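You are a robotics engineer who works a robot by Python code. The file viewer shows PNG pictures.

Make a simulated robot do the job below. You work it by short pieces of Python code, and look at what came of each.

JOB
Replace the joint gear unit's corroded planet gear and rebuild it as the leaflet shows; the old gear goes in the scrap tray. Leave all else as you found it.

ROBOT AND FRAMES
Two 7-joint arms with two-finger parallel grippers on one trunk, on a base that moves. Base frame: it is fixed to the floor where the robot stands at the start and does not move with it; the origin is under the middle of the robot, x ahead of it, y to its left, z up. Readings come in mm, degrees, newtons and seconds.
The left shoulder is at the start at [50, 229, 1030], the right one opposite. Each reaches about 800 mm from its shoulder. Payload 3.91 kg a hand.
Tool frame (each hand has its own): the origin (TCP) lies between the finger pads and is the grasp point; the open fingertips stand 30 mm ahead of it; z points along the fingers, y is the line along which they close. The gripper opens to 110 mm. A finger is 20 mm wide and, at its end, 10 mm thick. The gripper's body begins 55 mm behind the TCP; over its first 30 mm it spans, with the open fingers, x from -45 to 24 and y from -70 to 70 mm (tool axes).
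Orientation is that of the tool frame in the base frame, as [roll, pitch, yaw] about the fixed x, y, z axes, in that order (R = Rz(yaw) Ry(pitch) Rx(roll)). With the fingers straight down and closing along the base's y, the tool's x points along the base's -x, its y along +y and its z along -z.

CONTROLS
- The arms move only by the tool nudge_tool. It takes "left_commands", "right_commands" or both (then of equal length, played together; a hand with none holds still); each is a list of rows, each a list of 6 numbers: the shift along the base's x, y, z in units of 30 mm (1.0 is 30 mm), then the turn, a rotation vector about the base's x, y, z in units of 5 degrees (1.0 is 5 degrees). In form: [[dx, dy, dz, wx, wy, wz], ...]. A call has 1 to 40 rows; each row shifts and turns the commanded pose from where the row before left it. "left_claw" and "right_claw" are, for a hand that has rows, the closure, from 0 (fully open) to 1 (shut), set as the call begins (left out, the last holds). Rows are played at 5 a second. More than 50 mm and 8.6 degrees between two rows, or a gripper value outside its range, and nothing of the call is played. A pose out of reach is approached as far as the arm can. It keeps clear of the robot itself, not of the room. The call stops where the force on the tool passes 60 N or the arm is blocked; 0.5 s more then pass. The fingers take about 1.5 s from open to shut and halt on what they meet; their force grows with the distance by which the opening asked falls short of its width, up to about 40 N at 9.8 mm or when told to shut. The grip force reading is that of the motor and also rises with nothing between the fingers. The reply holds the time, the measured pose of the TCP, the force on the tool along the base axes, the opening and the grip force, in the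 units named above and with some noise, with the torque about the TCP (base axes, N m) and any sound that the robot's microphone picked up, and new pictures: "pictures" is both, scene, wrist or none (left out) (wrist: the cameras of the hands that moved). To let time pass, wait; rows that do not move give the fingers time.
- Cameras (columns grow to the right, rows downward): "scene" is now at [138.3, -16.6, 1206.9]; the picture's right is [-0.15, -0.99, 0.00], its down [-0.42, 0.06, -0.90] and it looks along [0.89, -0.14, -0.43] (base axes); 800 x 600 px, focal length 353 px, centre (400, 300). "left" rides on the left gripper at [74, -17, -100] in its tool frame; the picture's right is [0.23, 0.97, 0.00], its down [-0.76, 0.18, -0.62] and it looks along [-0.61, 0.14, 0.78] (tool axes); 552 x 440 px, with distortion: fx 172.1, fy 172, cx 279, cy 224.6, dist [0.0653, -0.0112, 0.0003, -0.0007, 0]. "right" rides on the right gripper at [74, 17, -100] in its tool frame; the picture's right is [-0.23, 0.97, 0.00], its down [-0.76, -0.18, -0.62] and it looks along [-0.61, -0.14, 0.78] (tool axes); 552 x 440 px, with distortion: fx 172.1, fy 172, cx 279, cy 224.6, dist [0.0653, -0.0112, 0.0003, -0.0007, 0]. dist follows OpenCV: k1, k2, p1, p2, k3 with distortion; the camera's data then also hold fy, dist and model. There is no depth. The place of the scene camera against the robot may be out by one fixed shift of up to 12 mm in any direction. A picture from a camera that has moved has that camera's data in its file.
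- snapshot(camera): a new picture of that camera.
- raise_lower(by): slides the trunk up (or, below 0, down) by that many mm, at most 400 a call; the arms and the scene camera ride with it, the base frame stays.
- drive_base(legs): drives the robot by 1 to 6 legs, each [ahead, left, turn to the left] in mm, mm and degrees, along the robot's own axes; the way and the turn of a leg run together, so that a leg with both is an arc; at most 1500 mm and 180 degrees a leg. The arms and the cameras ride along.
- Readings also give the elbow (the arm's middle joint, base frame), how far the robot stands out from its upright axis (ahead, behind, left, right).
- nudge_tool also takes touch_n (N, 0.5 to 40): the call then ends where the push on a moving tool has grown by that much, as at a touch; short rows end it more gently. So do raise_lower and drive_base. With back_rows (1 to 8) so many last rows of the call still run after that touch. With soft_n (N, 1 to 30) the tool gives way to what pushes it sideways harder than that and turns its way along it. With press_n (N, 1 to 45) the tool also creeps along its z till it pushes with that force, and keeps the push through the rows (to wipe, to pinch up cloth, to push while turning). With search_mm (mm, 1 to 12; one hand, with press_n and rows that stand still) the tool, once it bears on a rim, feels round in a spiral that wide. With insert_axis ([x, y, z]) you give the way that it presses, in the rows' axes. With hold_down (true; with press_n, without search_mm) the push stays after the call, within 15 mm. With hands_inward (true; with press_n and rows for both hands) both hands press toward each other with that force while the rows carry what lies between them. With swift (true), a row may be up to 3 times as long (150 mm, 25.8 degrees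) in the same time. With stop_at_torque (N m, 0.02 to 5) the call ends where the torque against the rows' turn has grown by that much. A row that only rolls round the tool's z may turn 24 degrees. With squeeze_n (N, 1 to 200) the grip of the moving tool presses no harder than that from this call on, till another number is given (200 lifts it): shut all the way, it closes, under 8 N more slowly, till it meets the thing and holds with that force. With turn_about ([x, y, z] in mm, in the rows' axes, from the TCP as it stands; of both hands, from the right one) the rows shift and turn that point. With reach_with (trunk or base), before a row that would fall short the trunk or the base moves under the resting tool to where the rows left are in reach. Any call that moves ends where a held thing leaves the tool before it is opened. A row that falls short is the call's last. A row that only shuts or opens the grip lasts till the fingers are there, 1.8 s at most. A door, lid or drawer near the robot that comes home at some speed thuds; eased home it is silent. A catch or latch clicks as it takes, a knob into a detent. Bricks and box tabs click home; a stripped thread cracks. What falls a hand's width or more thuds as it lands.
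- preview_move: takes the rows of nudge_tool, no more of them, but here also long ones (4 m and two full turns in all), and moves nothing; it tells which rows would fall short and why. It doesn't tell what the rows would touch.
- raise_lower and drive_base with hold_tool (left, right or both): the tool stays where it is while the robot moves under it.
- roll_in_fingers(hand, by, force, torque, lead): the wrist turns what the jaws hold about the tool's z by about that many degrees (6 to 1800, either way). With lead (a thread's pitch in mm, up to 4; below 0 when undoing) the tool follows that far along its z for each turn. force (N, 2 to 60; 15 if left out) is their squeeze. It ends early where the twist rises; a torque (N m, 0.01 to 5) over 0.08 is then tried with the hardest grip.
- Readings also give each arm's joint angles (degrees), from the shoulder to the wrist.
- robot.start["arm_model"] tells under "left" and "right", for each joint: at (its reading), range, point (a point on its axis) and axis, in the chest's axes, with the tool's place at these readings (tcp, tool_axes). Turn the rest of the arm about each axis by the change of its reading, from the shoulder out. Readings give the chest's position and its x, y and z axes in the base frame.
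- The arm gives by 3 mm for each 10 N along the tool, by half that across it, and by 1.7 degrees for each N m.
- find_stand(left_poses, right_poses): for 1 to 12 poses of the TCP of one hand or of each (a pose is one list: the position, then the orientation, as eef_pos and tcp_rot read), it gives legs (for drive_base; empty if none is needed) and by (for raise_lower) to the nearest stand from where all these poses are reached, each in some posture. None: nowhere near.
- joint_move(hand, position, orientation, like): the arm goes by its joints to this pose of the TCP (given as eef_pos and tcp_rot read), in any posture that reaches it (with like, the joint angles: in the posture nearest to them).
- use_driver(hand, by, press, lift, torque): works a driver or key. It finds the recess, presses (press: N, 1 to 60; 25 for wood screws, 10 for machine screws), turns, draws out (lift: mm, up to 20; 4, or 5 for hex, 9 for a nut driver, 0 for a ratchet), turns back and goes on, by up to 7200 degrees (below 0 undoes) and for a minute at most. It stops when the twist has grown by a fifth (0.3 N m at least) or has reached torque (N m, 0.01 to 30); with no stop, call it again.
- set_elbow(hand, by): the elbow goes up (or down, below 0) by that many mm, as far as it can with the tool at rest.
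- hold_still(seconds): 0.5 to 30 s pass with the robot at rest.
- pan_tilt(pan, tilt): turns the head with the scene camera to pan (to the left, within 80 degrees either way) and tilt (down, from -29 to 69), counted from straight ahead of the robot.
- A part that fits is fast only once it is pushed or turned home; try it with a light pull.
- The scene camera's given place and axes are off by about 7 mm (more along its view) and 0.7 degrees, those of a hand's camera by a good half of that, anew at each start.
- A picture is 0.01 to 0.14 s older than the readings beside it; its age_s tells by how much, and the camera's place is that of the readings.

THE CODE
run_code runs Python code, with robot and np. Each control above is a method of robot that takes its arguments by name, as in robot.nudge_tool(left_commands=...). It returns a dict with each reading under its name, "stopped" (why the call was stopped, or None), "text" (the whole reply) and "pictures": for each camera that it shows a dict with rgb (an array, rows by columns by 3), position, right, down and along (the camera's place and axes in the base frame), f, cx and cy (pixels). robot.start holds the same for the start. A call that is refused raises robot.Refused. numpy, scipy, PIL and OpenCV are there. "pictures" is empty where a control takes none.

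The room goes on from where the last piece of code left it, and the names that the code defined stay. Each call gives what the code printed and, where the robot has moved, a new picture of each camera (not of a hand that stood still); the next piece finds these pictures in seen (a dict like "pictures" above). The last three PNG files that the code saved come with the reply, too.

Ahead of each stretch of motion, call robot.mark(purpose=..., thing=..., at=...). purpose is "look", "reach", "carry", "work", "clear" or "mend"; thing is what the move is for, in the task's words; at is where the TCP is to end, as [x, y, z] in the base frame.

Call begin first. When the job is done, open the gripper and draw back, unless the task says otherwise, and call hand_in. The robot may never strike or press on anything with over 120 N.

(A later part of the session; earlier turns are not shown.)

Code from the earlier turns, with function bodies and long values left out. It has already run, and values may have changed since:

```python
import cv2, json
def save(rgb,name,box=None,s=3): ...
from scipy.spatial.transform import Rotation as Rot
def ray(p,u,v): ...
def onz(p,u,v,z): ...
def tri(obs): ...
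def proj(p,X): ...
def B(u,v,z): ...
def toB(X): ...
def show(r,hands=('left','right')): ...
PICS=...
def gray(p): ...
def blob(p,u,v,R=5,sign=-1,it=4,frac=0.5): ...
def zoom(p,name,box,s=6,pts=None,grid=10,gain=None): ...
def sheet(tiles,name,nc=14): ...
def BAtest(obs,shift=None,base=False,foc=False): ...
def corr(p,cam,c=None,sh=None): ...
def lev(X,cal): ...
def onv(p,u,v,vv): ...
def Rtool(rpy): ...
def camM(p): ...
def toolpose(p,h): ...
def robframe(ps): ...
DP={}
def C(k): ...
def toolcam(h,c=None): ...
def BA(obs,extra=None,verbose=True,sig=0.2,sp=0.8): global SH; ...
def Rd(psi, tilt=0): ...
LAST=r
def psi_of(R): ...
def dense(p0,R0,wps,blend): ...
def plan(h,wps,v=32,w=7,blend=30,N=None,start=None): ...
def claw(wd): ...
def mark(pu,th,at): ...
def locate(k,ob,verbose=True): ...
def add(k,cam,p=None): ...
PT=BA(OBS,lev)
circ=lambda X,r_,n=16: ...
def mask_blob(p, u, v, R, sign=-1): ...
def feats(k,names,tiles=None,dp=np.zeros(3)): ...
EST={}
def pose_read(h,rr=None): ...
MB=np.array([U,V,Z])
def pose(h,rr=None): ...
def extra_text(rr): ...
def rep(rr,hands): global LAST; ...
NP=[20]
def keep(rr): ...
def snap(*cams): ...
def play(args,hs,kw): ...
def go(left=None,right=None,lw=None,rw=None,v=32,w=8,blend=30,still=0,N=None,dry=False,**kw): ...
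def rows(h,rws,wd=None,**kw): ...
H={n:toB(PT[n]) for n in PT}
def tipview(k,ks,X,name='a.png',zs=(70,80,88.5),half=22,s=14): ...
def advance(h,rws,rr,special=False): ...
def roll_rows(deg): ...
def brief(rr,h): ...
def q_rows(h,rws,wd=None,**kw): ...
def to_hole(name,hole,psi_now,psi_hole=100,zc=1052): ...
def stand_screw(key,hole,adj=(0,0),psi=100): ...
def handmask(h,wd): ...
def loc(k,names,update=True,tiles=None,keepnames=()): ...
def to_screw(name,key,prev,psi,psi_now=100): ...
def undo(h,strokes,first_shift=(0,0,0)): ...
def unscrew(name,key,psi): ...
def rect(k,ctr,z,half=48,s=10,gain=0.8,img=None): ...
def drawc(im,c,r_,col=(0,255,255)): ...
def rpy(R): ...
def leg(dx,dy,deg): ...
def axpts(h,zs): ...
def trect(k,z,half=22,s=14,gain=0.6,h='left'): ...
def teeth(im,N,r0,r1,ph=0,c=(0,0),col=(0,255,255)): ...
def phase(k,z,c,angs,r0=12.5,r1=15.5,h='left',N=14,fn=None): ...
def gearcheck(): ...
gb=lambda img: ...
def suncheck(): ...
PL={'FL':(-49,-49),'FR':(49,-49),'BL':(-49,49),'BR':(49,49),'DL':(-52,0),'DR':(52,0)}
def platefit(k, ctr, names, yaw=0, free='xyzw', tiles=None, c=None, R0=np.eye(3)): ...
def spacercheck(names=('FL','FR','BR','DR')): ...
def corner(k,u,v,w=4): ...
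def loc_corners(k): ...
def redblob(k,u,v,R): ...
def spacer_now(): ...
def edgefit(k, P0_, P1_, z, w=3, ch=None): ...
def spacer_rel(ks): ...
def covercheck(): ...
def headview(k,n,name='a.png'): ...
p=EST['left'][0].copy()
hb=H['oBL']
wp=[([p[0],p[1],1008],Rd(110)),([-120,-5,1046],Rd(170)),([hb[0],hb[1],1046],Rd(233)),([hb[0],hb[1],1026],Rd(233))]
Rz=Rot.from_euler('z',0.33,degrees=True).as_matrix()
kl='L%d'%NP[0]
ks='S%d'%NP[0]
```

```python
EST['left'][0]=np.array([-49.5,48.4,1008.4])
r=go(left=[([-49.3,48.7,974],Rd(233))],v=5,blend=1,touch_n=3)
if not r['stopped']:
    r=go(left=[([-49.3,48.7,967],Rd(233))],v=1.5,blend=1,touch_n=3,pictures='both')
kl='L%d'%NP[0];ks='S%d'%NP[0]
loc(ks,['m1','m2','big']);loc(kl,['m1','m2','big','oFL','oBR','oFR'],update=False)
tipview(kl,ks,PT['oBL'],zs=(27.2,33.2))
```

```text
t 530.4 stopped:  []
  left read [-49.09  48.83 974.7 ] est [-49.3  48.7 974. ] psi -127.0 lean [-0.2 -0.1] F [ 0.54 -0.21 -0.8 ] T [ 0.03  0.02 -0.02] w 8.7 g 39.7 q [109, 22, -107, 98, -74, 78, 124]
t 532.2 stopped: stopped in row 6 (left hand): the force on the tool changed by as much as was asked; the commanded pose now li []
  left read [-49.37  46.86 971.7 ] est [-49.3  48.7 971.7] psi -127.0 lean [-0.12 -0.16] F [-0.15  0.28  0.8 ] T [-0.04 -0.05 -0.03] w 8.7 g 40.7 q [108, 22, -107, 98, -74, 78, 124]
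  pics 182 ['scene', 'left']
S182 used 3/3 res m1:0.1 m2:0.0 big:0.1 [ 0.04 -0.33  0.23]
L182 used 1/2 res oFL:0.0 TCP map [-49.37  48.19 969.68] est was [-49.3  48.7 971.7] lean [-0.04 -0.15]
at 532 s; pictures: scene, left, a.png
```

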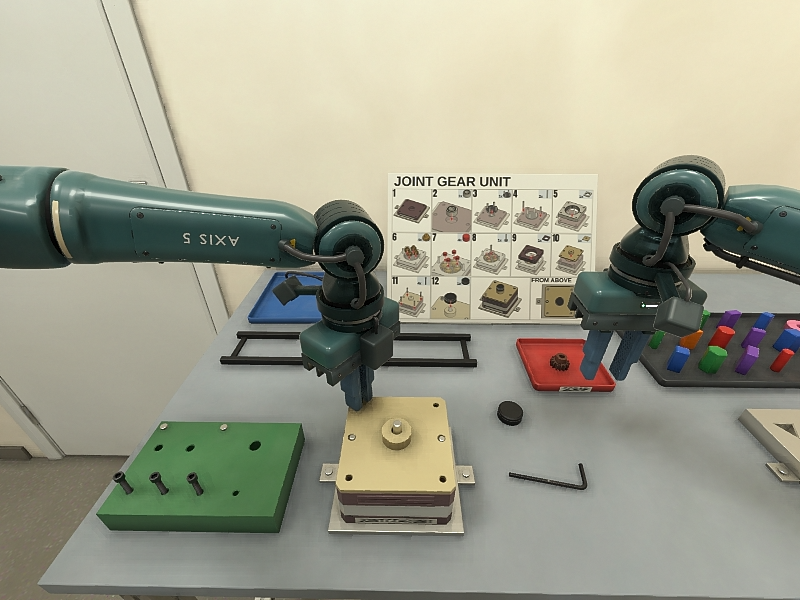

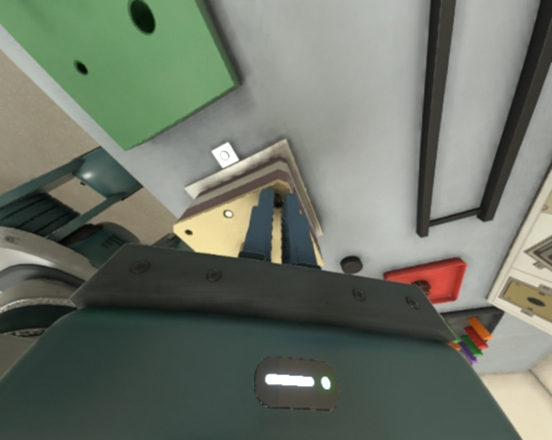

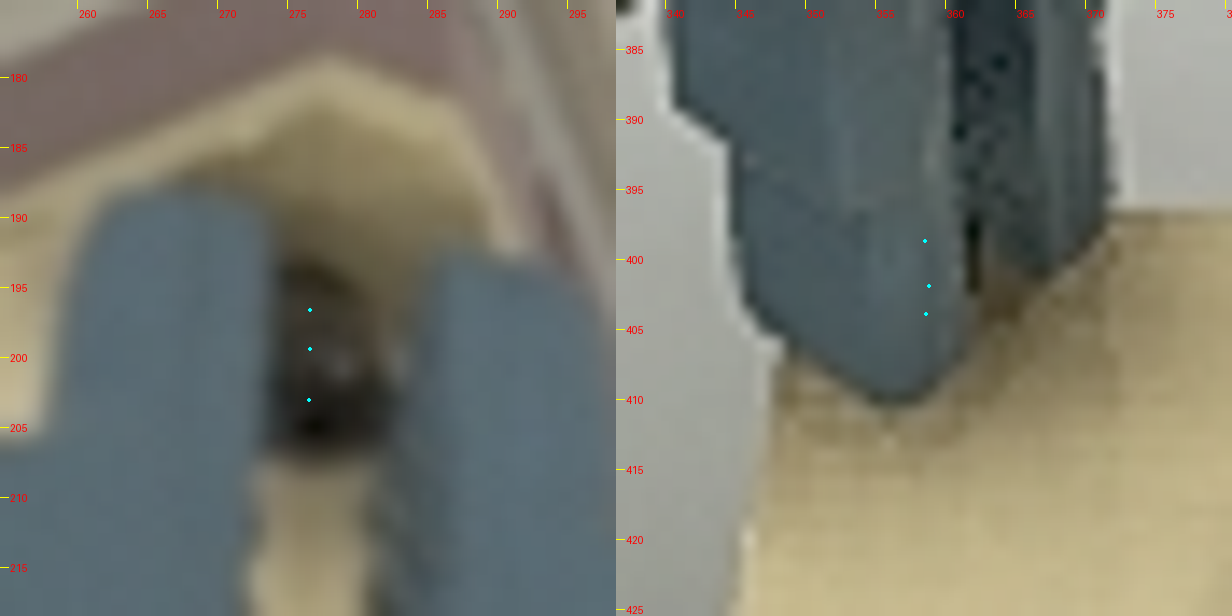

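```python
mark('work','screw',[-49.3,48.7,966.3])
xy=np.array([-49.3,48.7])
r=rows('left',[[0,0,0]]*2+roll_rows(-268)+[[0,0,0]]*2,press_n=4,pictures='both')
print(r['text'][:900])
kl='L%d'%NP[0];ks='S%d'%NP[0]
loc(ks,['m1','m2','big']);loc(kl,['m1','m2','big','oFL','oBR','oFR','dL','dR'],update=False)
```

```text
t 536.0 stopped:  []
  left read [-50.16  47.33 969.7 ] est [-50.16  47.33 969.7 ] psi -35.1 lean [-0.08  0.06] Fm [-0.78 -2.8   4.47] T [-0.01 -0.   -0.03] w 8.6 g 40.0 q [95, 24, -91, 98, -85, 90, -142]
  pics 183 ['scene', 'left']
time: 536.0
left_eef_pos: [755.6, -48.1, 969.7]
left_tcp_rot: [179.9, 0.0, -134.8]
left_wrist_force: [-2.0, -2.6, 3.4]
left_mean force: [-1.24, -2.63, 4.47]
left_wrist_torque: [-0.01, 0.0, -0.03]
left_width: 8.6
left_finger_force: 40.0
left_joint angles: [95.0, 24.2, -91.1, 97.8, -85.3, 90.3, -141.8]
left_elbow: [459.5, -107.1, 1156.8]
right_eef_pos: [1052.8, -87.0, 1010.6]
right_tcp_rot: [179.9, 0.2, -99.9]
right_wrist_force: [0.2, 0.3, -0.3]
right_mean force: [0.11, -0.13, -0.15]
right_wrist_torque: [-0.01, -0.02, -0.01]
right_width: 25.7
right_finger_force: 0.1
right_joint angles: [94.5, 52.7, -83.3, 103.7, -84.9, 99.1, -127.8]
right_elbow: [1241.0, -317.8, 1152.2]
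left joints allow a turn about the tool's z of: [30.0, -340.0]
trunk travel left (down, up): [-352.0, 151.0]
robot x, y, heading: [734.5, -495.1, 80.8]
stands out: [500.0, 295.0, 393.0, 528.0]
chest position: [740.7, -494.1
S183 used 3/3 res m1:0.1 m2:0.1 big:0.1 [-0.05 -0.33  0.18]
L183 used 4/6 res big:0.3 oFL:1.1 oBR:0.4 oFR:0.7 dL:0.3 dR:1.7 TCP map [-49.24  48.32 969.2 ] est was [-50.16  47.33 969.7 ] lean [ 0.02 -0.03]
at 536 s; pictures: scene, left
```

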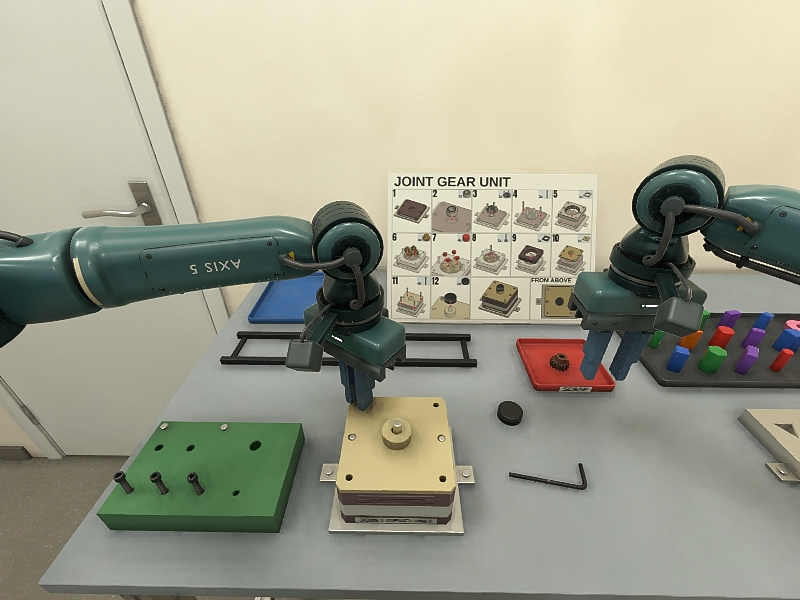

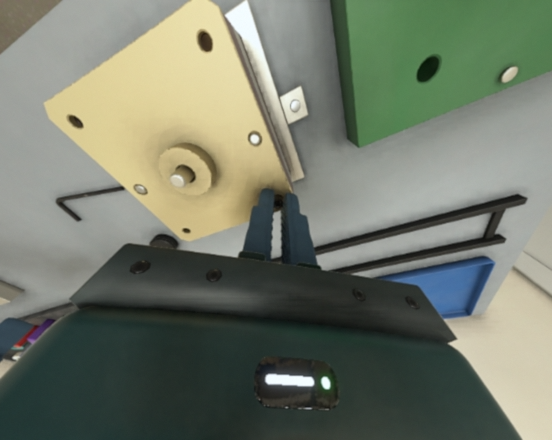

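```python
EST['left'][0]=np.array([-49.3,48.7,968.3])
def mf(rr,h='left'): return MB@np.array(rr.get(h+'_mean force') or rr[h+'_wrist_force'])
r=q_rows('left',[[0,0,0.5],[0,0,0.4]]+roll_rows(268),wd=16,pictures='both')
kl='L%d'%NP[0];ks='S%d'%NP[0]
loc(kl,['m1','m2','big','oFL','oBR','oFR','dL','dR'],update=False)
r=q_rows('left',[[0,0,0]]+roll_rows(-268)+[[0,0,0]]*2,wd=0,pictures='both');print(mf(r))
kl='L%d'%NP[0];ks='S%d'%NP[0]
loc(kl,['m1','m2','big','oFL','oBR','oFR','dL','dR'],update=False)
```

```text
t 539.7   [-49.08  48.13 968.4 ] psi -127 F [ 0.23 -0.77 -0.6 ] T [0.01 0.   0.01] w 15.3
L184 used 2/3 res oFL:0.1 dL:0.1 TCP map [-49.58  48.52 967.86] est was [-49.3  48.7 969.2] lean [0.21 0.19]
  t 543.2   [-49.4   47.06 968.9 ] psi -35 F [ 0.95 -4.4  -0.2 ] T [-0.03 -0.01  0.02] w 8.7
[ 0.66 -3.06  0.09]
L185 used 5/6 res big:0.8 oFL:0.5 oBR:0.3 oFR:0.8 dL:0.1 dR:1.1 TCP map [-49.47  47.86 967.93] est was [-49.3  48.7 969.2] lean [-0.2  -0.38]
at 543 s; pictures: scene
```

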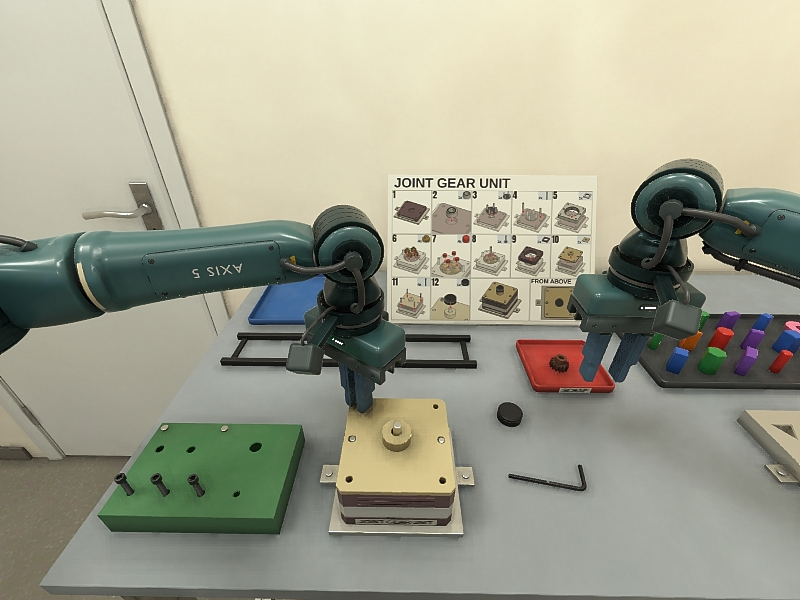

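```python
r=q_rows('left',[[0,-0.4,1],[0,0,1]]+[[0,0,0]]*3,pictures='both');print(mf(r))
kl='L%d'%NP[0];ks='S%d'%NP[0]
loc(kl,['m1','m2','big','oFL','oBR','oFR','dL','dR'],update=False)
loc(ks,['m1','m2','big'])
xs,e=platefit(ks,[0,0,932.6],['FL','FR','BR'],free='xyw');print('scene: cover',xs,e)
tipview(kl,ks,PT['oBL'],zs=(27.2,33.2))
```

```text
t 544.3   [-49.4   47.06 968.9 ] psi -35 F [ 1.49 -2.79 -4.4 ] T [-0.03  0.01  0.01] w 8.7
[ 1.32 -2.88 -3.24]
L186 used 6/6 res big:0.8 oFL:0.5 oBR:0.3 oFR:0.6 dL:0.1 dR:1.0 TCP map [-49.38  47.92 968.13] est was [-49.3  48.3 971.2] lean [-0.22 -0.47]
S186 used 3/3 res m1:0.3 m2:0.2 big:0.2 [ 0.23 -0.59  0.68]
scene: cover [ -0.37  -0.59 932.6    0.14   0.    -0.  ] [0.13 0.17 0.15]
at 544 s; pictures: scene, a.png
```

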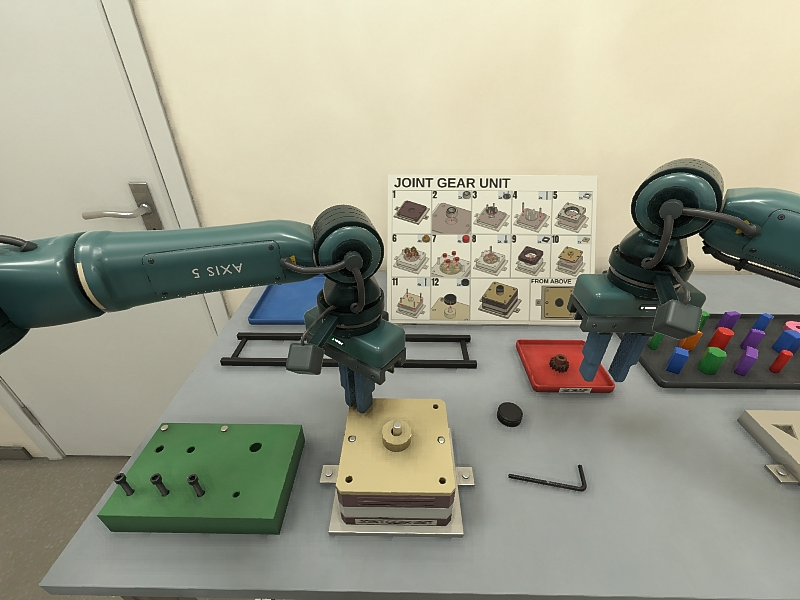

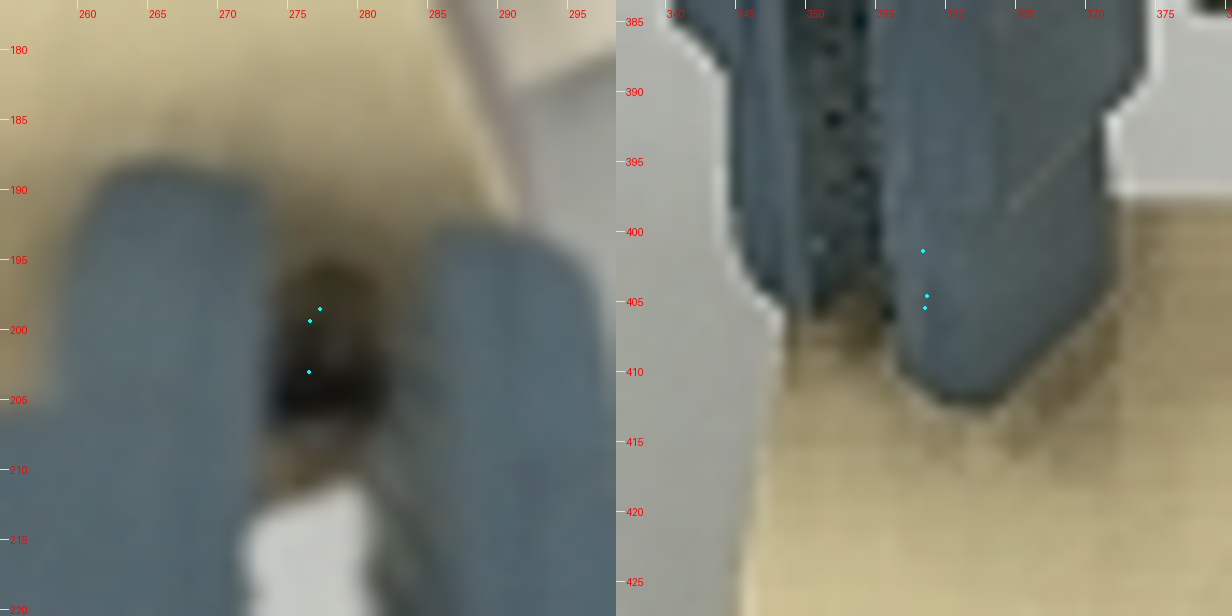

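```python
def run_down(h,n,dz0,dxy=(0,0),zfloor=966.6,tq=0.12):
    # returns True when the twist rose
    for i in range(n):
        ps=psi_of(EST[h][1]);ps=ps if ps>-60 else ps+360
        dz=dz0 if i==0 else -0.74
        dz=max(dz,zfloor-ZC[0]);ZC[0]+=dz
        d=list(dxy) if i==0 else [0,0]
        rr=q_rows(h,[[0,0,0],d+[dz]]+roll_rows(233-ps),wd=16,pictures='wrist')
        loc('L%d'%NP[0],['big','oFL','oBR','oFR','oBL','dL','dR'],update=False)
        rr=q_rows(h,[[0,0,0]]+roll_rows(-268),wd=0,stop_at_torque=tq)
        F=MB@np.array(rr[h+'_wrist_force'])
        if rr['stopped']: print(rr['stopped']);return True
        if np.linalg.norm(F)>12 or rr[h+'_width']<6.8: print('ODD');return None
    return False
ZC=[969.7]
res=run_down('left',3,-1.5,(0,-0.3));print(res,ZC)
```

```text
t 548.4   [-50.06  48.57 970.6 ] psi -127 F [-0.15  0.28 -0.4 ] T [-0.01  0.01  0.  ] w 15.6
L187 used 2/4 res oFL:0.3 oBL:2.1 dL:0.3 TCP map [-49.33  47.44 968.92] est was [-49.3  48.  969.7] lean [-0.1   0.08]
  t 552.1   [-49.73  47.81 969.3 ] psi -35 F [-0.41  0.03  0.4 ] T [-0.05 -0.11  0.01] w 8.6
  t 555.8   [-48.43  47.32 968.1 ] psi -127 F [-0.56  0.92  0.2 ] T [-0.02 -0.    0.01] w 15.7
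L189 used 2/4 res oFL:0.2 oBL:1.3 dL:0.3 TCP map [-48.86  47.75 967.88] est was [-49.3   48.   968.96] lean [-0.09  0.21]
  t 559.3   [-48.79  47.06 969.4 ] psi -35 F [-0.18 -0.13  0.4 ] T [ 0.03 -0.08  0.01] w 8.6
  t 563.1   [-49.58  46.92 969.5 ] psi -127 F [-0.05  0.3  -0.3 ] T [-0.04 -0.02  0.  ] w 15.5
L191 used 2/4 res oFL:0.3 oBL:1.2 dL:0.2 TCP map [-49.41  47.46 967.31] est was [-49.3   48.   968.22] lean [0.02 0.07]
  t 567.0   [-49.33  46.66 968.5 ] psi -35 F [ 0.73 -0.69 -2.9 ] T [ 0.   -0.02  0.  ] w 7.7
False [966.72]
at 567 s; pictures: scene
```

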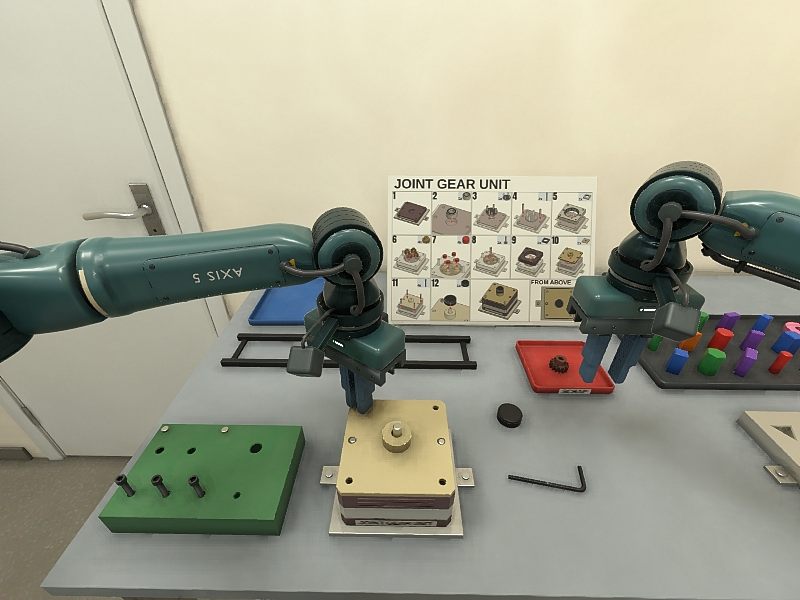

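```python
ZC=[967.3]
res=run_down('left',1,-0.8,(0,0.2),zfloor=966.4);print(res,ZC)
print(LAST['text'][:420])
```

```text
t 571.4   [-50.18  48.04 967.1 ] psi -127 F [-0.03  0.2  -0.3 ] T [-0.    0.01 -0.03] w 15.6
L193 used 2/4 res oFL:0.3 oBL:1.5 dL:0.2 TCP map [-49.85  48.11 965.76] est was [-49.3   48.2  967.42] lean [0.19 0.22]
  t 574.5 stopped in row 11 (left hand): the torque grew by the amount  [-49.7   48.83 966.3 ] psi 39 F [-0.43  0.13  0.1 ] T [-0.    0.02 -0.06] w 8.2
stopped in row 11 (left hand): the torque grew by the amount asked; the commanded pose is now the measured one
True [966.5]
time: 574.5
left_eef_pos: [756.3, -46.7, 966.3]
left_tcp_rot: [180.0, -0.2, -61.0]
left_wrist_force: [-0.4, 0.2, 0.1]
left_wrist_torque: [0.0, 0.02, -0.06]
left_width: 8.2
left_finger_force: 39.9
left_joint angles: [94.6, 24.3, -92.1, 97.8, -85.7, 89.3, -68.2]
left_elbow: [462.0, -102.7, 1159.9]
right_eef_pos: [1053.0, -86.7, 1011.1]
right_tcp_rot: [179.9, 0.2, -99.9]
right_wrist_force: [-0.3, 0.9, -0.5]
right_wrist_
at 575 s; pictures: scene, left
```

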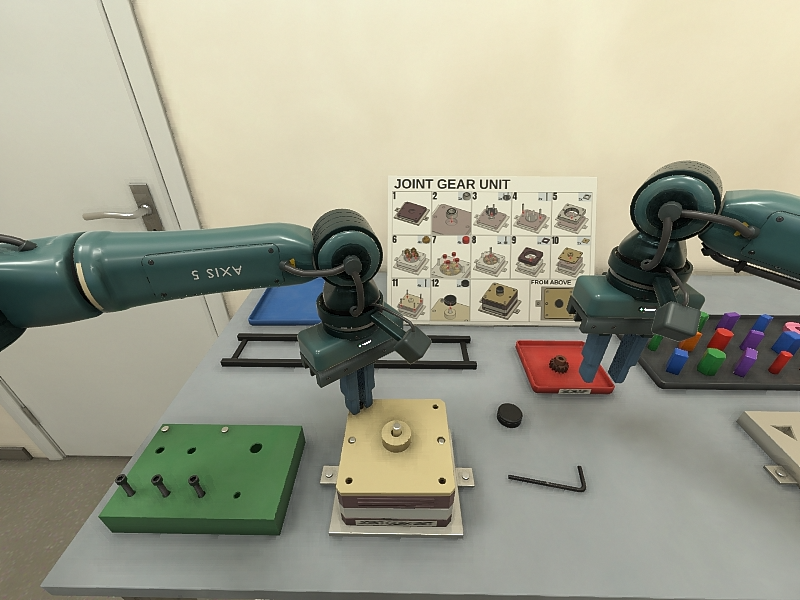

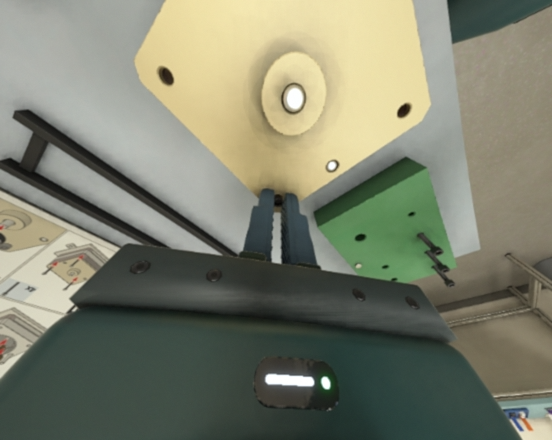

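```python
r=q_rows('left',[[0,0,0,0,0,-4]]*8+[[0,0,0]]*2,stop_at_torque=0.3,pictures='both');print(r['stopped'],mf(r),r['left_wrist_torque'])
```

```text
t 577.0   [-48.37  47.54 966.5 ] psi 7 F [ 3.7   0.93 -0.3 ] T [ 0.03 -0.    0.05] w 8.7
None [2.32 1.   0.25] [0.03, -0.01, 0.05]
at 577 s; pictures: scene, left
```

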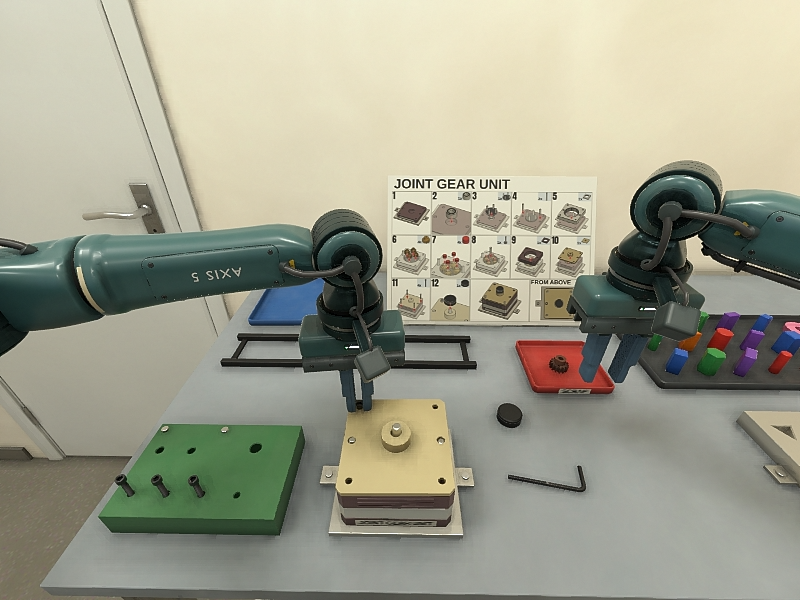

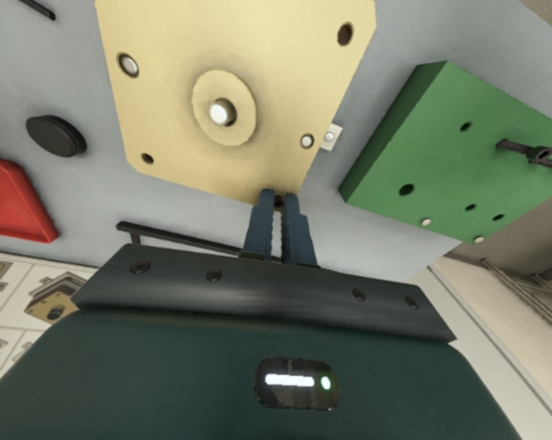

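```python
r=robot.roll_in_fingers(hand='left',by=60,force=40,torque=0.4,lead=1.0)
print(r['text']);rep(r,['left'])
```

```text
time: 588.6
left_eef_pos: [756.6, -47.6, 966.9]
left_tcp_rot: [180.0, -0.1, -91.8]
left_wrist_force: [-0.4, 0.0, 0.8]
left_mean force: [0.24, -0.12, -0.16]
left_wrist_torque: [-0.01, 0.03, -0.03]
left_width: 15.4
left_finger_force: 0.1
left_joint angles: [92.5, 24.3, -89.6, 98.0, -87.3, 91.1, -98.6]
left_elbow: [462.0, -102.9, 1149.6]
right_eef_pos: [1053.0, -86.7, 1011.2]
right_tcp_rot: [179.9, 0.2, -99.9]
right_wrist_force: [0.3, 0.1, 0.0]
right_mean force: [0.19, 0.24, -0.01]
right_wrist_torque: [0.0, -0.02, -0.02]
right_width: 25.7
right_finger_force: 0.0
right_joint angles: [94.0, 52.8, -83.5, 103.9, -85.3, 98.6, -127.8]
right_elbow: [1239.3, -318.9, 1152.6]
trunk travel left (down, up): [-357.0, 146.0]
robot x, y, heading: [734.5, -495.1, 80.8]
stands out: [500.0, 295.0, 393.0, 529.0]
chest position: [739.6, -494.9, 1136.6]
chest axes: [[0.1618, 0.9868, 0.0], [-0.9868, 0.1618, 0.0], [0.0, 0.0, 1.0]]
head pan, tilt: [0.0, 33.0]
fingers rolled: 60.0
strokes: 2
t 588.6 stopped:  [('fingers rolled', 60.0), ('strokes', 2)]
  left read [-49.26  47.99 966.9 ] est [-49.3  48.2 966.3] psi 7.9 lean [ 0.01 -0.1 ] Fm [ 0.26 -0.08 -0.16] T [-0.01  0.03 -0.03] w 15.4 g 0.1 q [92, 24, -90, 98, -87, 91, -99]
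at 589 s; pictures: scene, left
```

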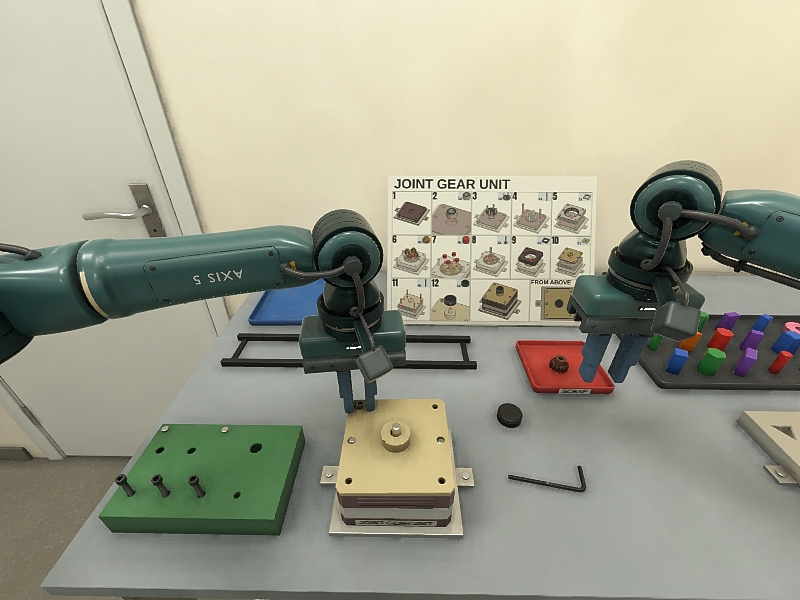

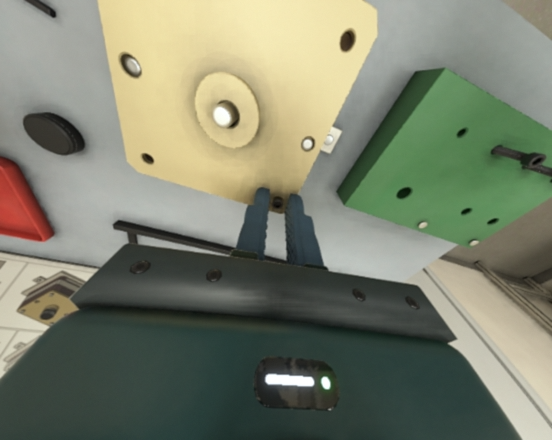

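```python
EST['left']=[np.array([-49.3,48.2,966.6]),pose_read('left',r)[1]]
h=H['h3']
mark('reach','screw',[h[0],h[1],951.2])
r=go(left=[([-49.3,48.2,995],Rd(8)),([h[0],h[1],995],Rd(110)),([h[0],h[1],964],Rd(110))],v=30,blend=16,pictures='both')
kl='L%d'%NP[0];ks='S%d'%NP[0]
loc(kl,['m1','m2','big','h4'],update=True)
headview(kl,'h3','b.png')
print([k for k in PICS if k[0]=='S'][:16], np.round([toB(PICS[k][1]['position']) for k in ('S6','S7','S10','S12',ks)],1))
```

```text
t 592.4 stopped:  []
  left read [-221.07  -46.27  961.9 ] est [-220.43  -45.69  963.68] psi 109.9 lean [ 0.07 -0.19] F [ 1.05 -0.23  1.1 ] T [ 0.05  0.01 -0.03] w 15.4 g 0.0 q [94, 62, -90, 128, -86, 92, -4]
  pics 196 ['scene', 'left']
L196 used 4/4 res m1:0.2 m2:0.1 big:0.0 h4:0.2 TCP map [-219.89  -45.55  961.8 ] est was [-220.43  -45.69  963.68] lean [ 0.08 -0.18]
[[276.67 181.8 ]
 [276.36 196.86]
 [276.73 196.5 ]]
['S0', 'S1', 'S2', 'S3', 'S4', 'S5', 'S6', 'S7', 'S10', 'S12', 'S13', 'S14', 'S21', 'S22', 'S24', 'S42'] [[   9.3 -259.5 1292.2]
 [   9.4 -259.5 1291.1]
 [   9.3 -259.6 1291.1]
 [   9.3 -259.6 1291. ]
 [   7.9 -259.7 1294.5]]
at 592 s; pictures: scene, left, b.png
```

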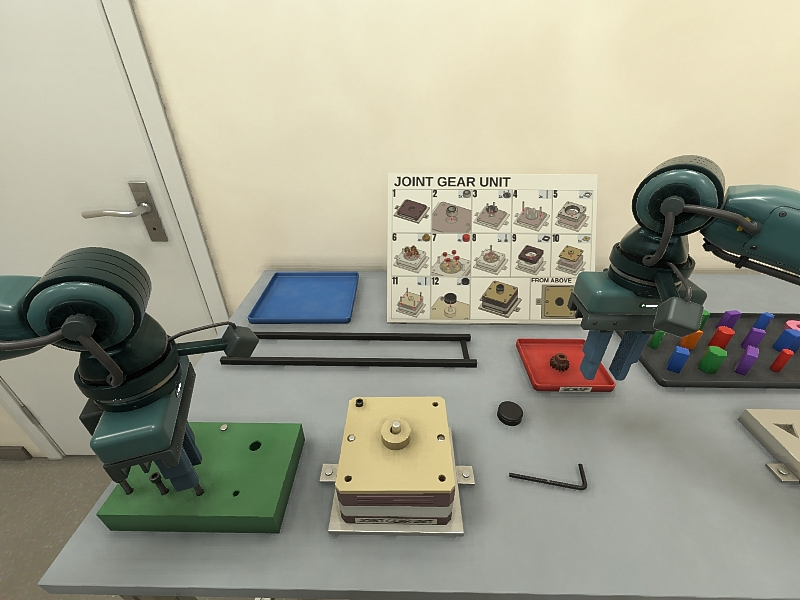

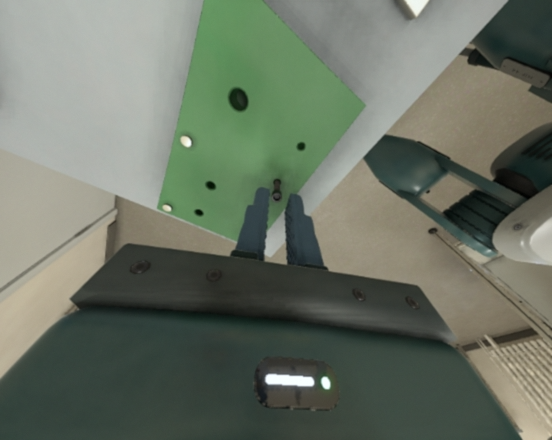

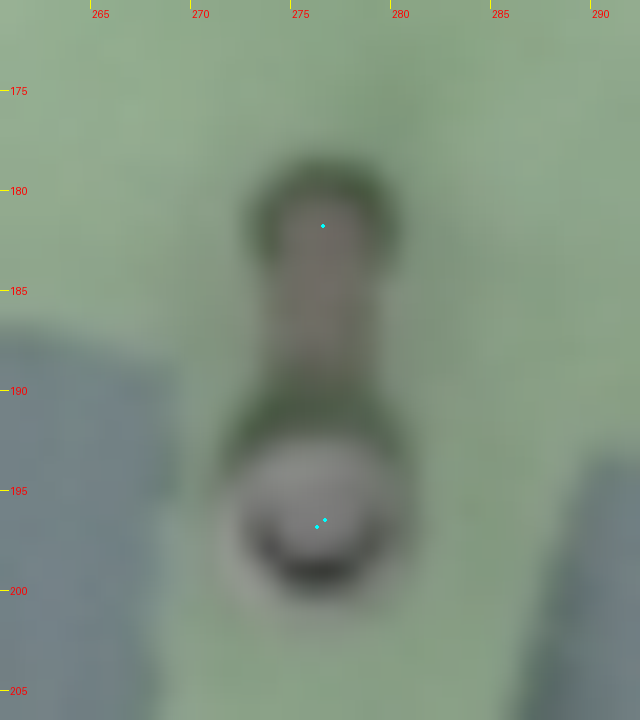

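```python
loc(ks,['big','h4','m2'])
xs,e=platefit(ks,[0,0,932.6],['FL','FR','BR'],free='xyw');print('scene: cover',xs,e)
tl=[]
for k in ('S10','S12',ks):
    if k!=ks: loc(k,['big','h4','m2','m1','h3','h2','h1'])
    tl.append(rect(k,(0,0),932.6,half=68,s=4))
sheet(tl,'a.png',3)
tl=[]
for k in ('S7','S10',ks):
    tl.append(rect(k,H['sBL'][:2],935.6,half=14,s=16,gain=.6))
sheet(tl,'b.png',3)
```

```text
S196 used 3/3 res big:0.2 h4:0.3 m2:1.0 [-0.38  0.77 -0.92]
scene: cover [ -2.07   0.25 932.6    0.86   0.    -0.  ] [0.46 0.22 0.89]
S10 used 7/7 res big:0.2 h4:0.1 m2:0.1 m1:0.1 h3:0.1 h2:0.3 h1:0.1 [-0.23 -0.04 -0.36]
S12 used 7/7 res big:0.2 h4:0.1 m2:0.1 m1:0.0 h3:0.1 h2:0.2 h1:0.2 [-0.19  0.06 -0.35]
at 592 s; pictures: a.png, b.png
```

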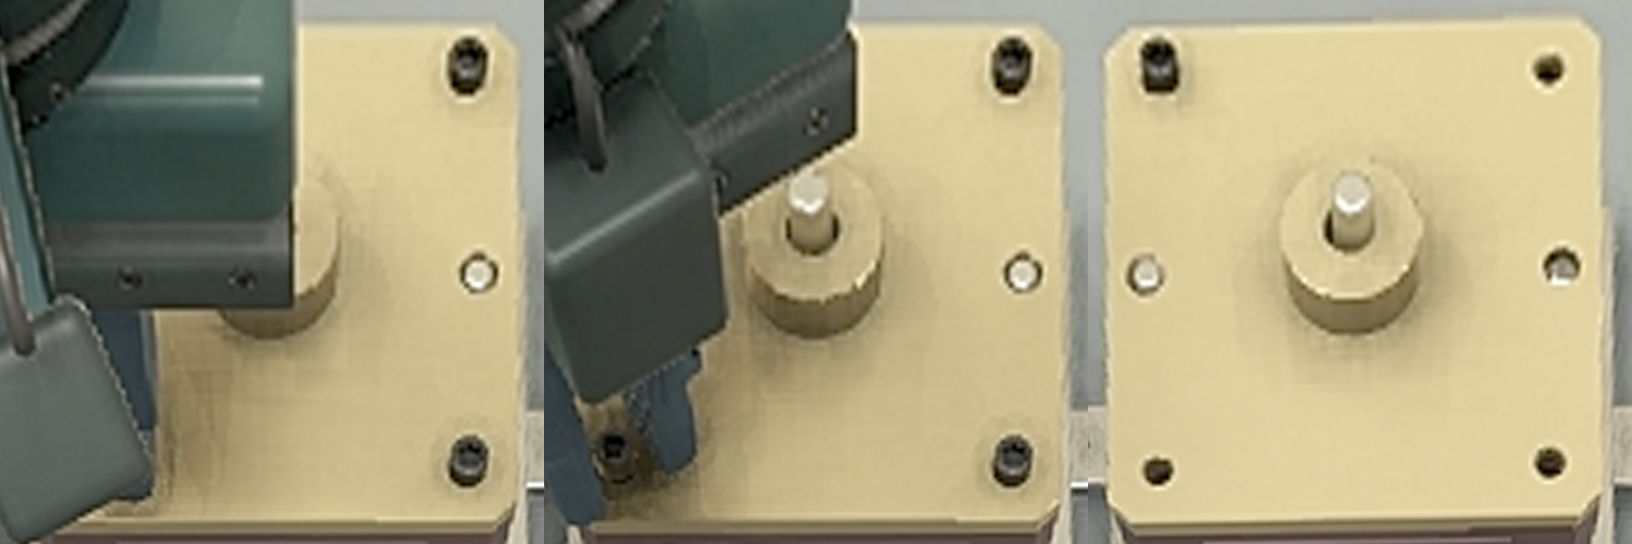

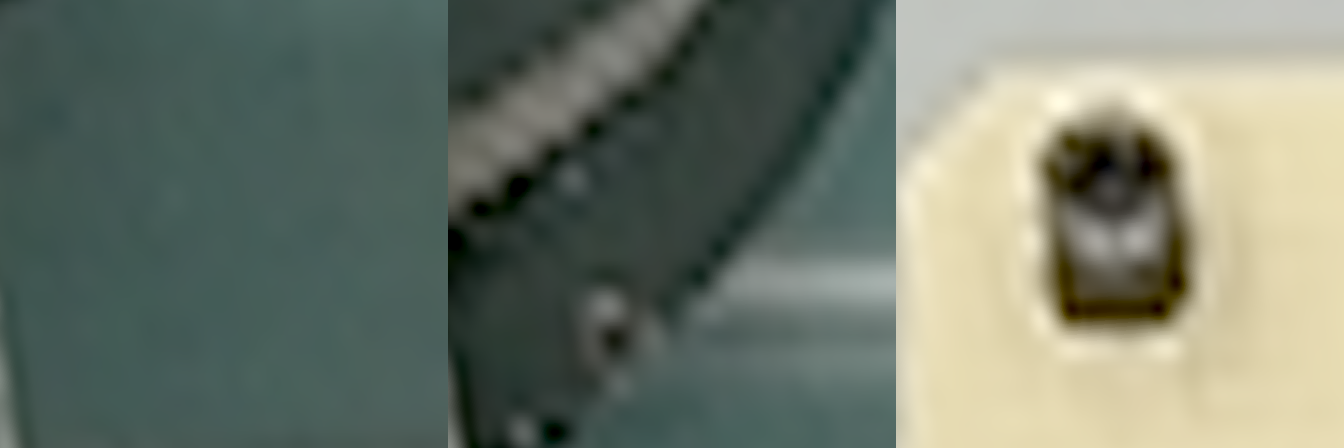

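```python
snap('scene');ks='S%d'%NP[0]
print(np.round(toB(PICS['S176'][1]['position']),2),np.round(toB(PICS[ks][1]['position']),2))
# register on static texture: bench parts left and right of the unit
def reg(k0,k1,ctr,z,half):
    a=np.asarray(rect(k0,ctr,z,half,4).convert('L')).astype(np.float32);b=np.asarray(rect(k1,ctr,z,half,4).convert('L')).astype(np.float32)
    w=np.eye(2,3,dtype=np.float32);cc,w=cv2.findTransformECC(a,b,w,cv2.MOTION_TRANSLATION,(3,100,1e-6),None,5)
    return np.array([w[0,2]/4,-w[1,2]/4]),cc
DP[ks]=DP['S176'].copy()
for nm,c_,z_,hf in (('tabL',(-88,-3),866,11),('tabR',(88,-3),866,11),('big',H['big'][:2],892.5,12),('key',(200,-10),862,30),('knob',(165,95),870,25),('plateFL',(-70,-70),866,10),('plateFR',(70,-70),866,10),
   ('FL',(-49,-49),932.6,9),('FR',(49,-49),932.6,9),('BR',(49,49),932.6,9),('dL',(-52,0),932.6,8),('dR',(52,0),932.6,8),('cBR',(58,58),932.6,7),('boss',(0,0),946,24)):
    try: print(nm,*reg('S176',ks,c_,z_,hf))
    except Exception as e: print(nm,'fail')
a=zoom(PICS['S176'][1],None,(315,390,480,540),5,grid=0);b=zoom(PICS[ks][1],None,(315,390,480,540),5,grid=0);sheet([a,b],'a.png',2)
```

```text
[   7.78 -259.7  1292.9 ] [   7.88 -259.68 1294.5 ]
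tabL [-0.06  0.04] 0.936544479742542
tabR [ 0.08 -0.14] 0.933754182023904
big [ 0.2  -0.16] 0.986611170504353
key [ 0.96 -0.28] 0.987645860916536
knob [ 0.05 -0.11] 0.9873900820561521
plateFL [ 0.1  -0.26] 0.967751284157048
plateFR [-0.04 -0.25] 0.9813570427263997
FL [-0.98 -0.35] 0.9663727421442627
FR [-0.66  1.15] 0.9927450708220871
BR [-0.26  1.82] 0.9594965197811449
dL [-0.72 -0.46] 0.9107388283958281
dR [-0.41  0.58] 0.6937461275287689
cBR [0.14 1.73] 0.9899103777479199
boss [-1.16  0.5 ] 0.9549622627744918
at 592 s; pictures: a.png
```

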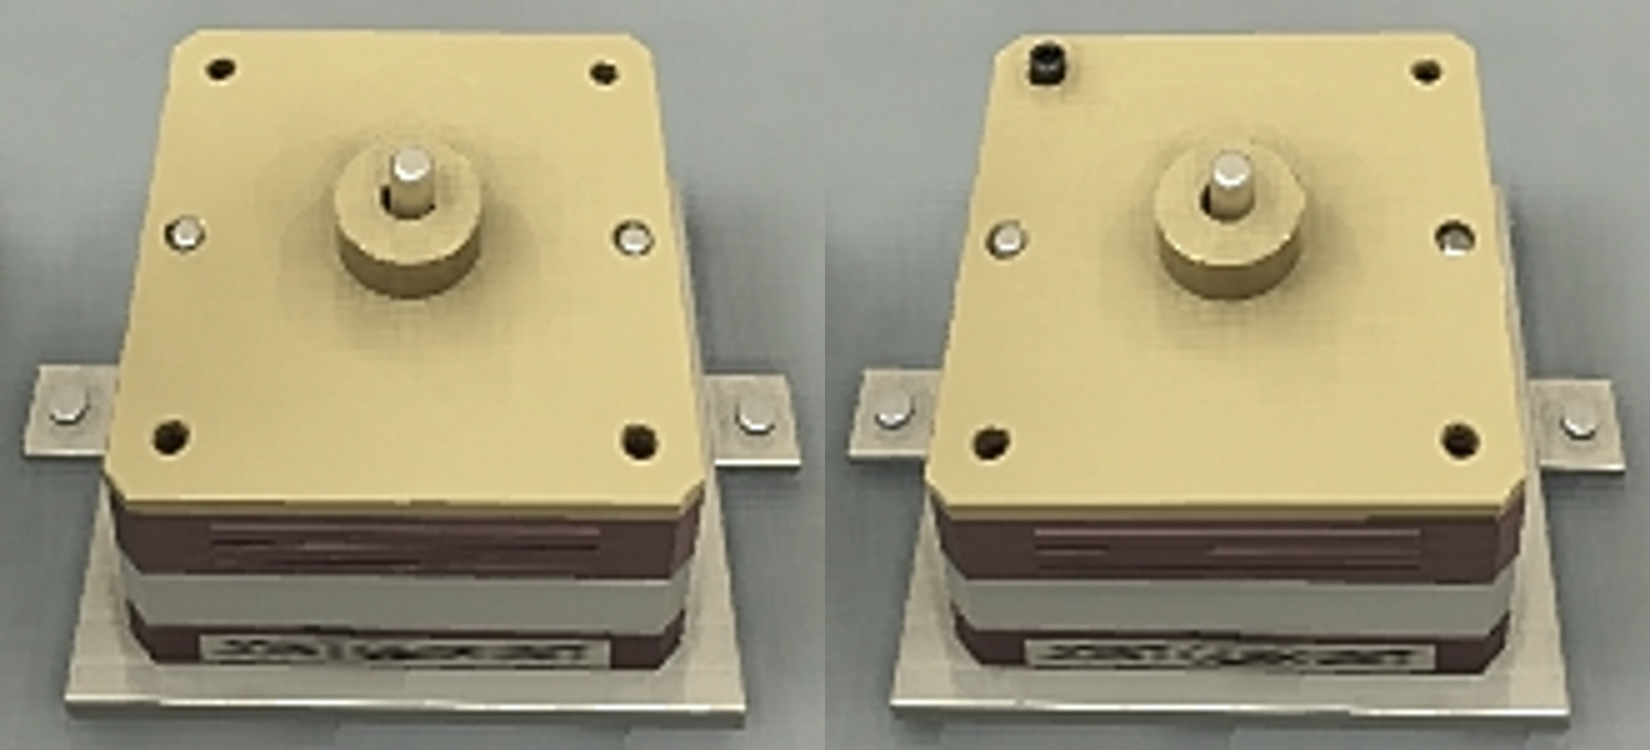

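```python
print([k for k in PICS if int(k[1:])>=186])
tl=[]
for k in [k for k in PICS if k[0]=='S' and int(k[1:])>=186 and k!='S196']:
    if k!=ks: loc(k,['m1','m2','big','h4'])
    o=[]
    for nm,c_,z_,hf in (('tabR',(88,-3),866,11),('plateFL',(-70,-70),866,10),('FL',(-49,-49),932.6,9),('FR',(49,-49),932.6,9),('BR',(49,49),932.6,9),('shaft',(0,0),959.6,7)):
        try: o.append((nm,np.round(reg('S176',k,c_,z_,hf)[0],2).tolist()))
        except Exception as e: pass
    print(k,o)
    tl.append(rect(k,(0,0),932.6,half=68,s=4))
sheet(tl,'a.png',3)
```

```text
Traceback (most recent call last):
  File "code132", line 1, in <module>
    print([k for k in PICS if int(k[1:])>=186])
                              ~~~^^^^^^^
ValueError: invalid literal for int() with base 10: '_old'
at 592 s; pictures: none, as the robot has not moved
```

```python
recent=[k for k in PICS if k[1:].isdigit() and int(k[1:])>=186];print(recent)
tl=[]
for k in [k for k in recent if k[0]=='S' and k!='S196']:
    if k!=ks: loc(k,['m1','m2','big','h4'])
    o=[]
    for nm,c_,z_,hf in (('tabR',(88,-3),866,11),('plateFL',(-70,-70),866,10),('FL',(-49,-49),932.6,9),('FR',(49,-49),932.6,9),('BR',(49,49),932.6,9),('shaft',(0,0),959.6,7)):
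        try: o.append((nm,np.round(reg('S176',k,c_,z_,hf)[0],2).tolist()))
        except Exception as e: pass
    print(k,o)
    tl.append(rect(k,(0,0),932.6,half=68,s=4))
sheet(tl,'a.png',3)
```

```text
['S186', 'L186', 'L187', 'L189', 'L191', 'L193', 'S195', 'L195', 'S196', 'L196', 'S197']
S186 used 4/4 res m1:0.4 m2:0.1 big:0.1 h4:0.2 [ 0.08 -0.34  0.46]
S186 [('tabR', [0.3100000023841858, -0.14000000059604645]), ('plateFL', [0.4000000059604645, -0.2199999988079071]), ('FL', [-0.20999999344348907, 0.30000001192092896]), ('FR', [0.07000000029802322, -0.019999999552965164]), ('BR', [0.3499999940395355, 0.27000001072883606]), ('shaft', [0.4000000059604645, 0.07000000029802322])]
S195 used 4/4 res m1:0.1 m2:0.1 big:0.1 h4:0.1 [ 0.16 -0.39  0.18]
S195 [('tabR', [0.17000000178813934, -0.23999999463558197]), ('plateFL', [0.4000000059604645, -0.4099999964237213]), ('FL', [-0.49000000953674316, -0.14000000059604645]), ('FR', [-0.12999999523162842, 0.75]), ('BR', [0.12999999523162842, 1.5499999523162842]), ('shaft', [-0.47999998927116394, -0.8700000047683716])]
S197 [('tabR', [0.07999999821186066, -0.14000000059604645]), ('plateFL', [0.10000000149011612, -0.25999999046325684]), ('FL', [-0.9800000190734863, -0.3499999940395355]), ('FR', [-0.6600000262260437, 1.149999976158142]), ('BR', [-0.25999999046325684, 1.8200000524520874]), ('shaft', [-1.100000023841858, -0.41999998688697815])]
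at 592 s; pictures: a.png
```

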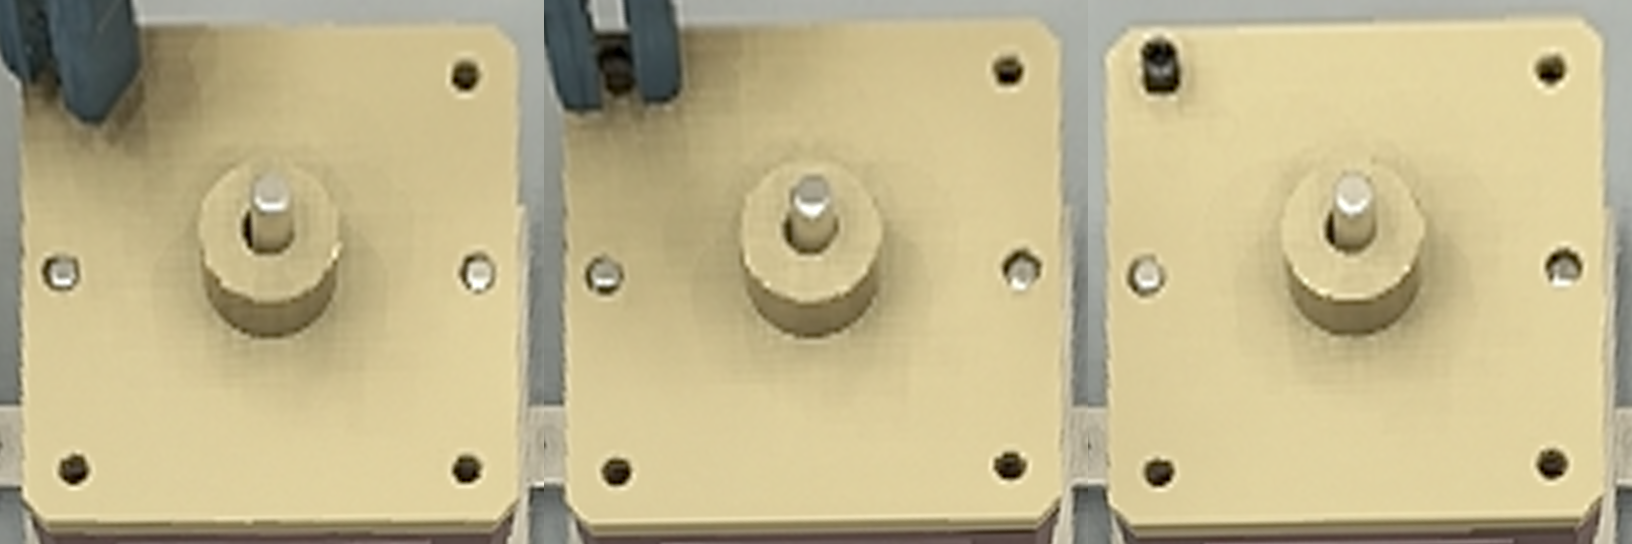

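```python
mark('mend','screw',[-49.3,48.0,966.8])
p=EST['left'][0].copy()
r=go(left=[([p[0],p[1],992],Rd(110)),([-49.3,48.0,995],Rd(-20)),([-49.3,48.0,976],Rd(-20))],lw=17,v=30,blend=14,still=1,pictures='both')
kl='L%d'%NP[0];ks='S%d'%NP[0]
loc(kl,['m1','m2','big','h4','dL'],update=True)
tipview(kl,ks,PT['sBL'],zs=(33.2,37.4))
```

```text
t 597.0 stopped:  []
  left read [-52.19  46.78 977.7 ] est [-49.73  47.82 976.25] psi -20.0 lean [-0.03 -0.09] F [-0.    0.61  0.6 ] T [0.03 0.01 0.01] w 17.4 g 0.1 q [93, 24, -87, 98, -86, 94, -126]
  pics 198 ['scene', 'left']
L198 used 3/4 res m2:0.3 big:0.3 dL:0.7 TCP map [-49.52  46.56 978.33] est was [-49.73  47.82 976.25] lean [-0.  0.]
at 597 s; pictures: scene, left, a.png
```

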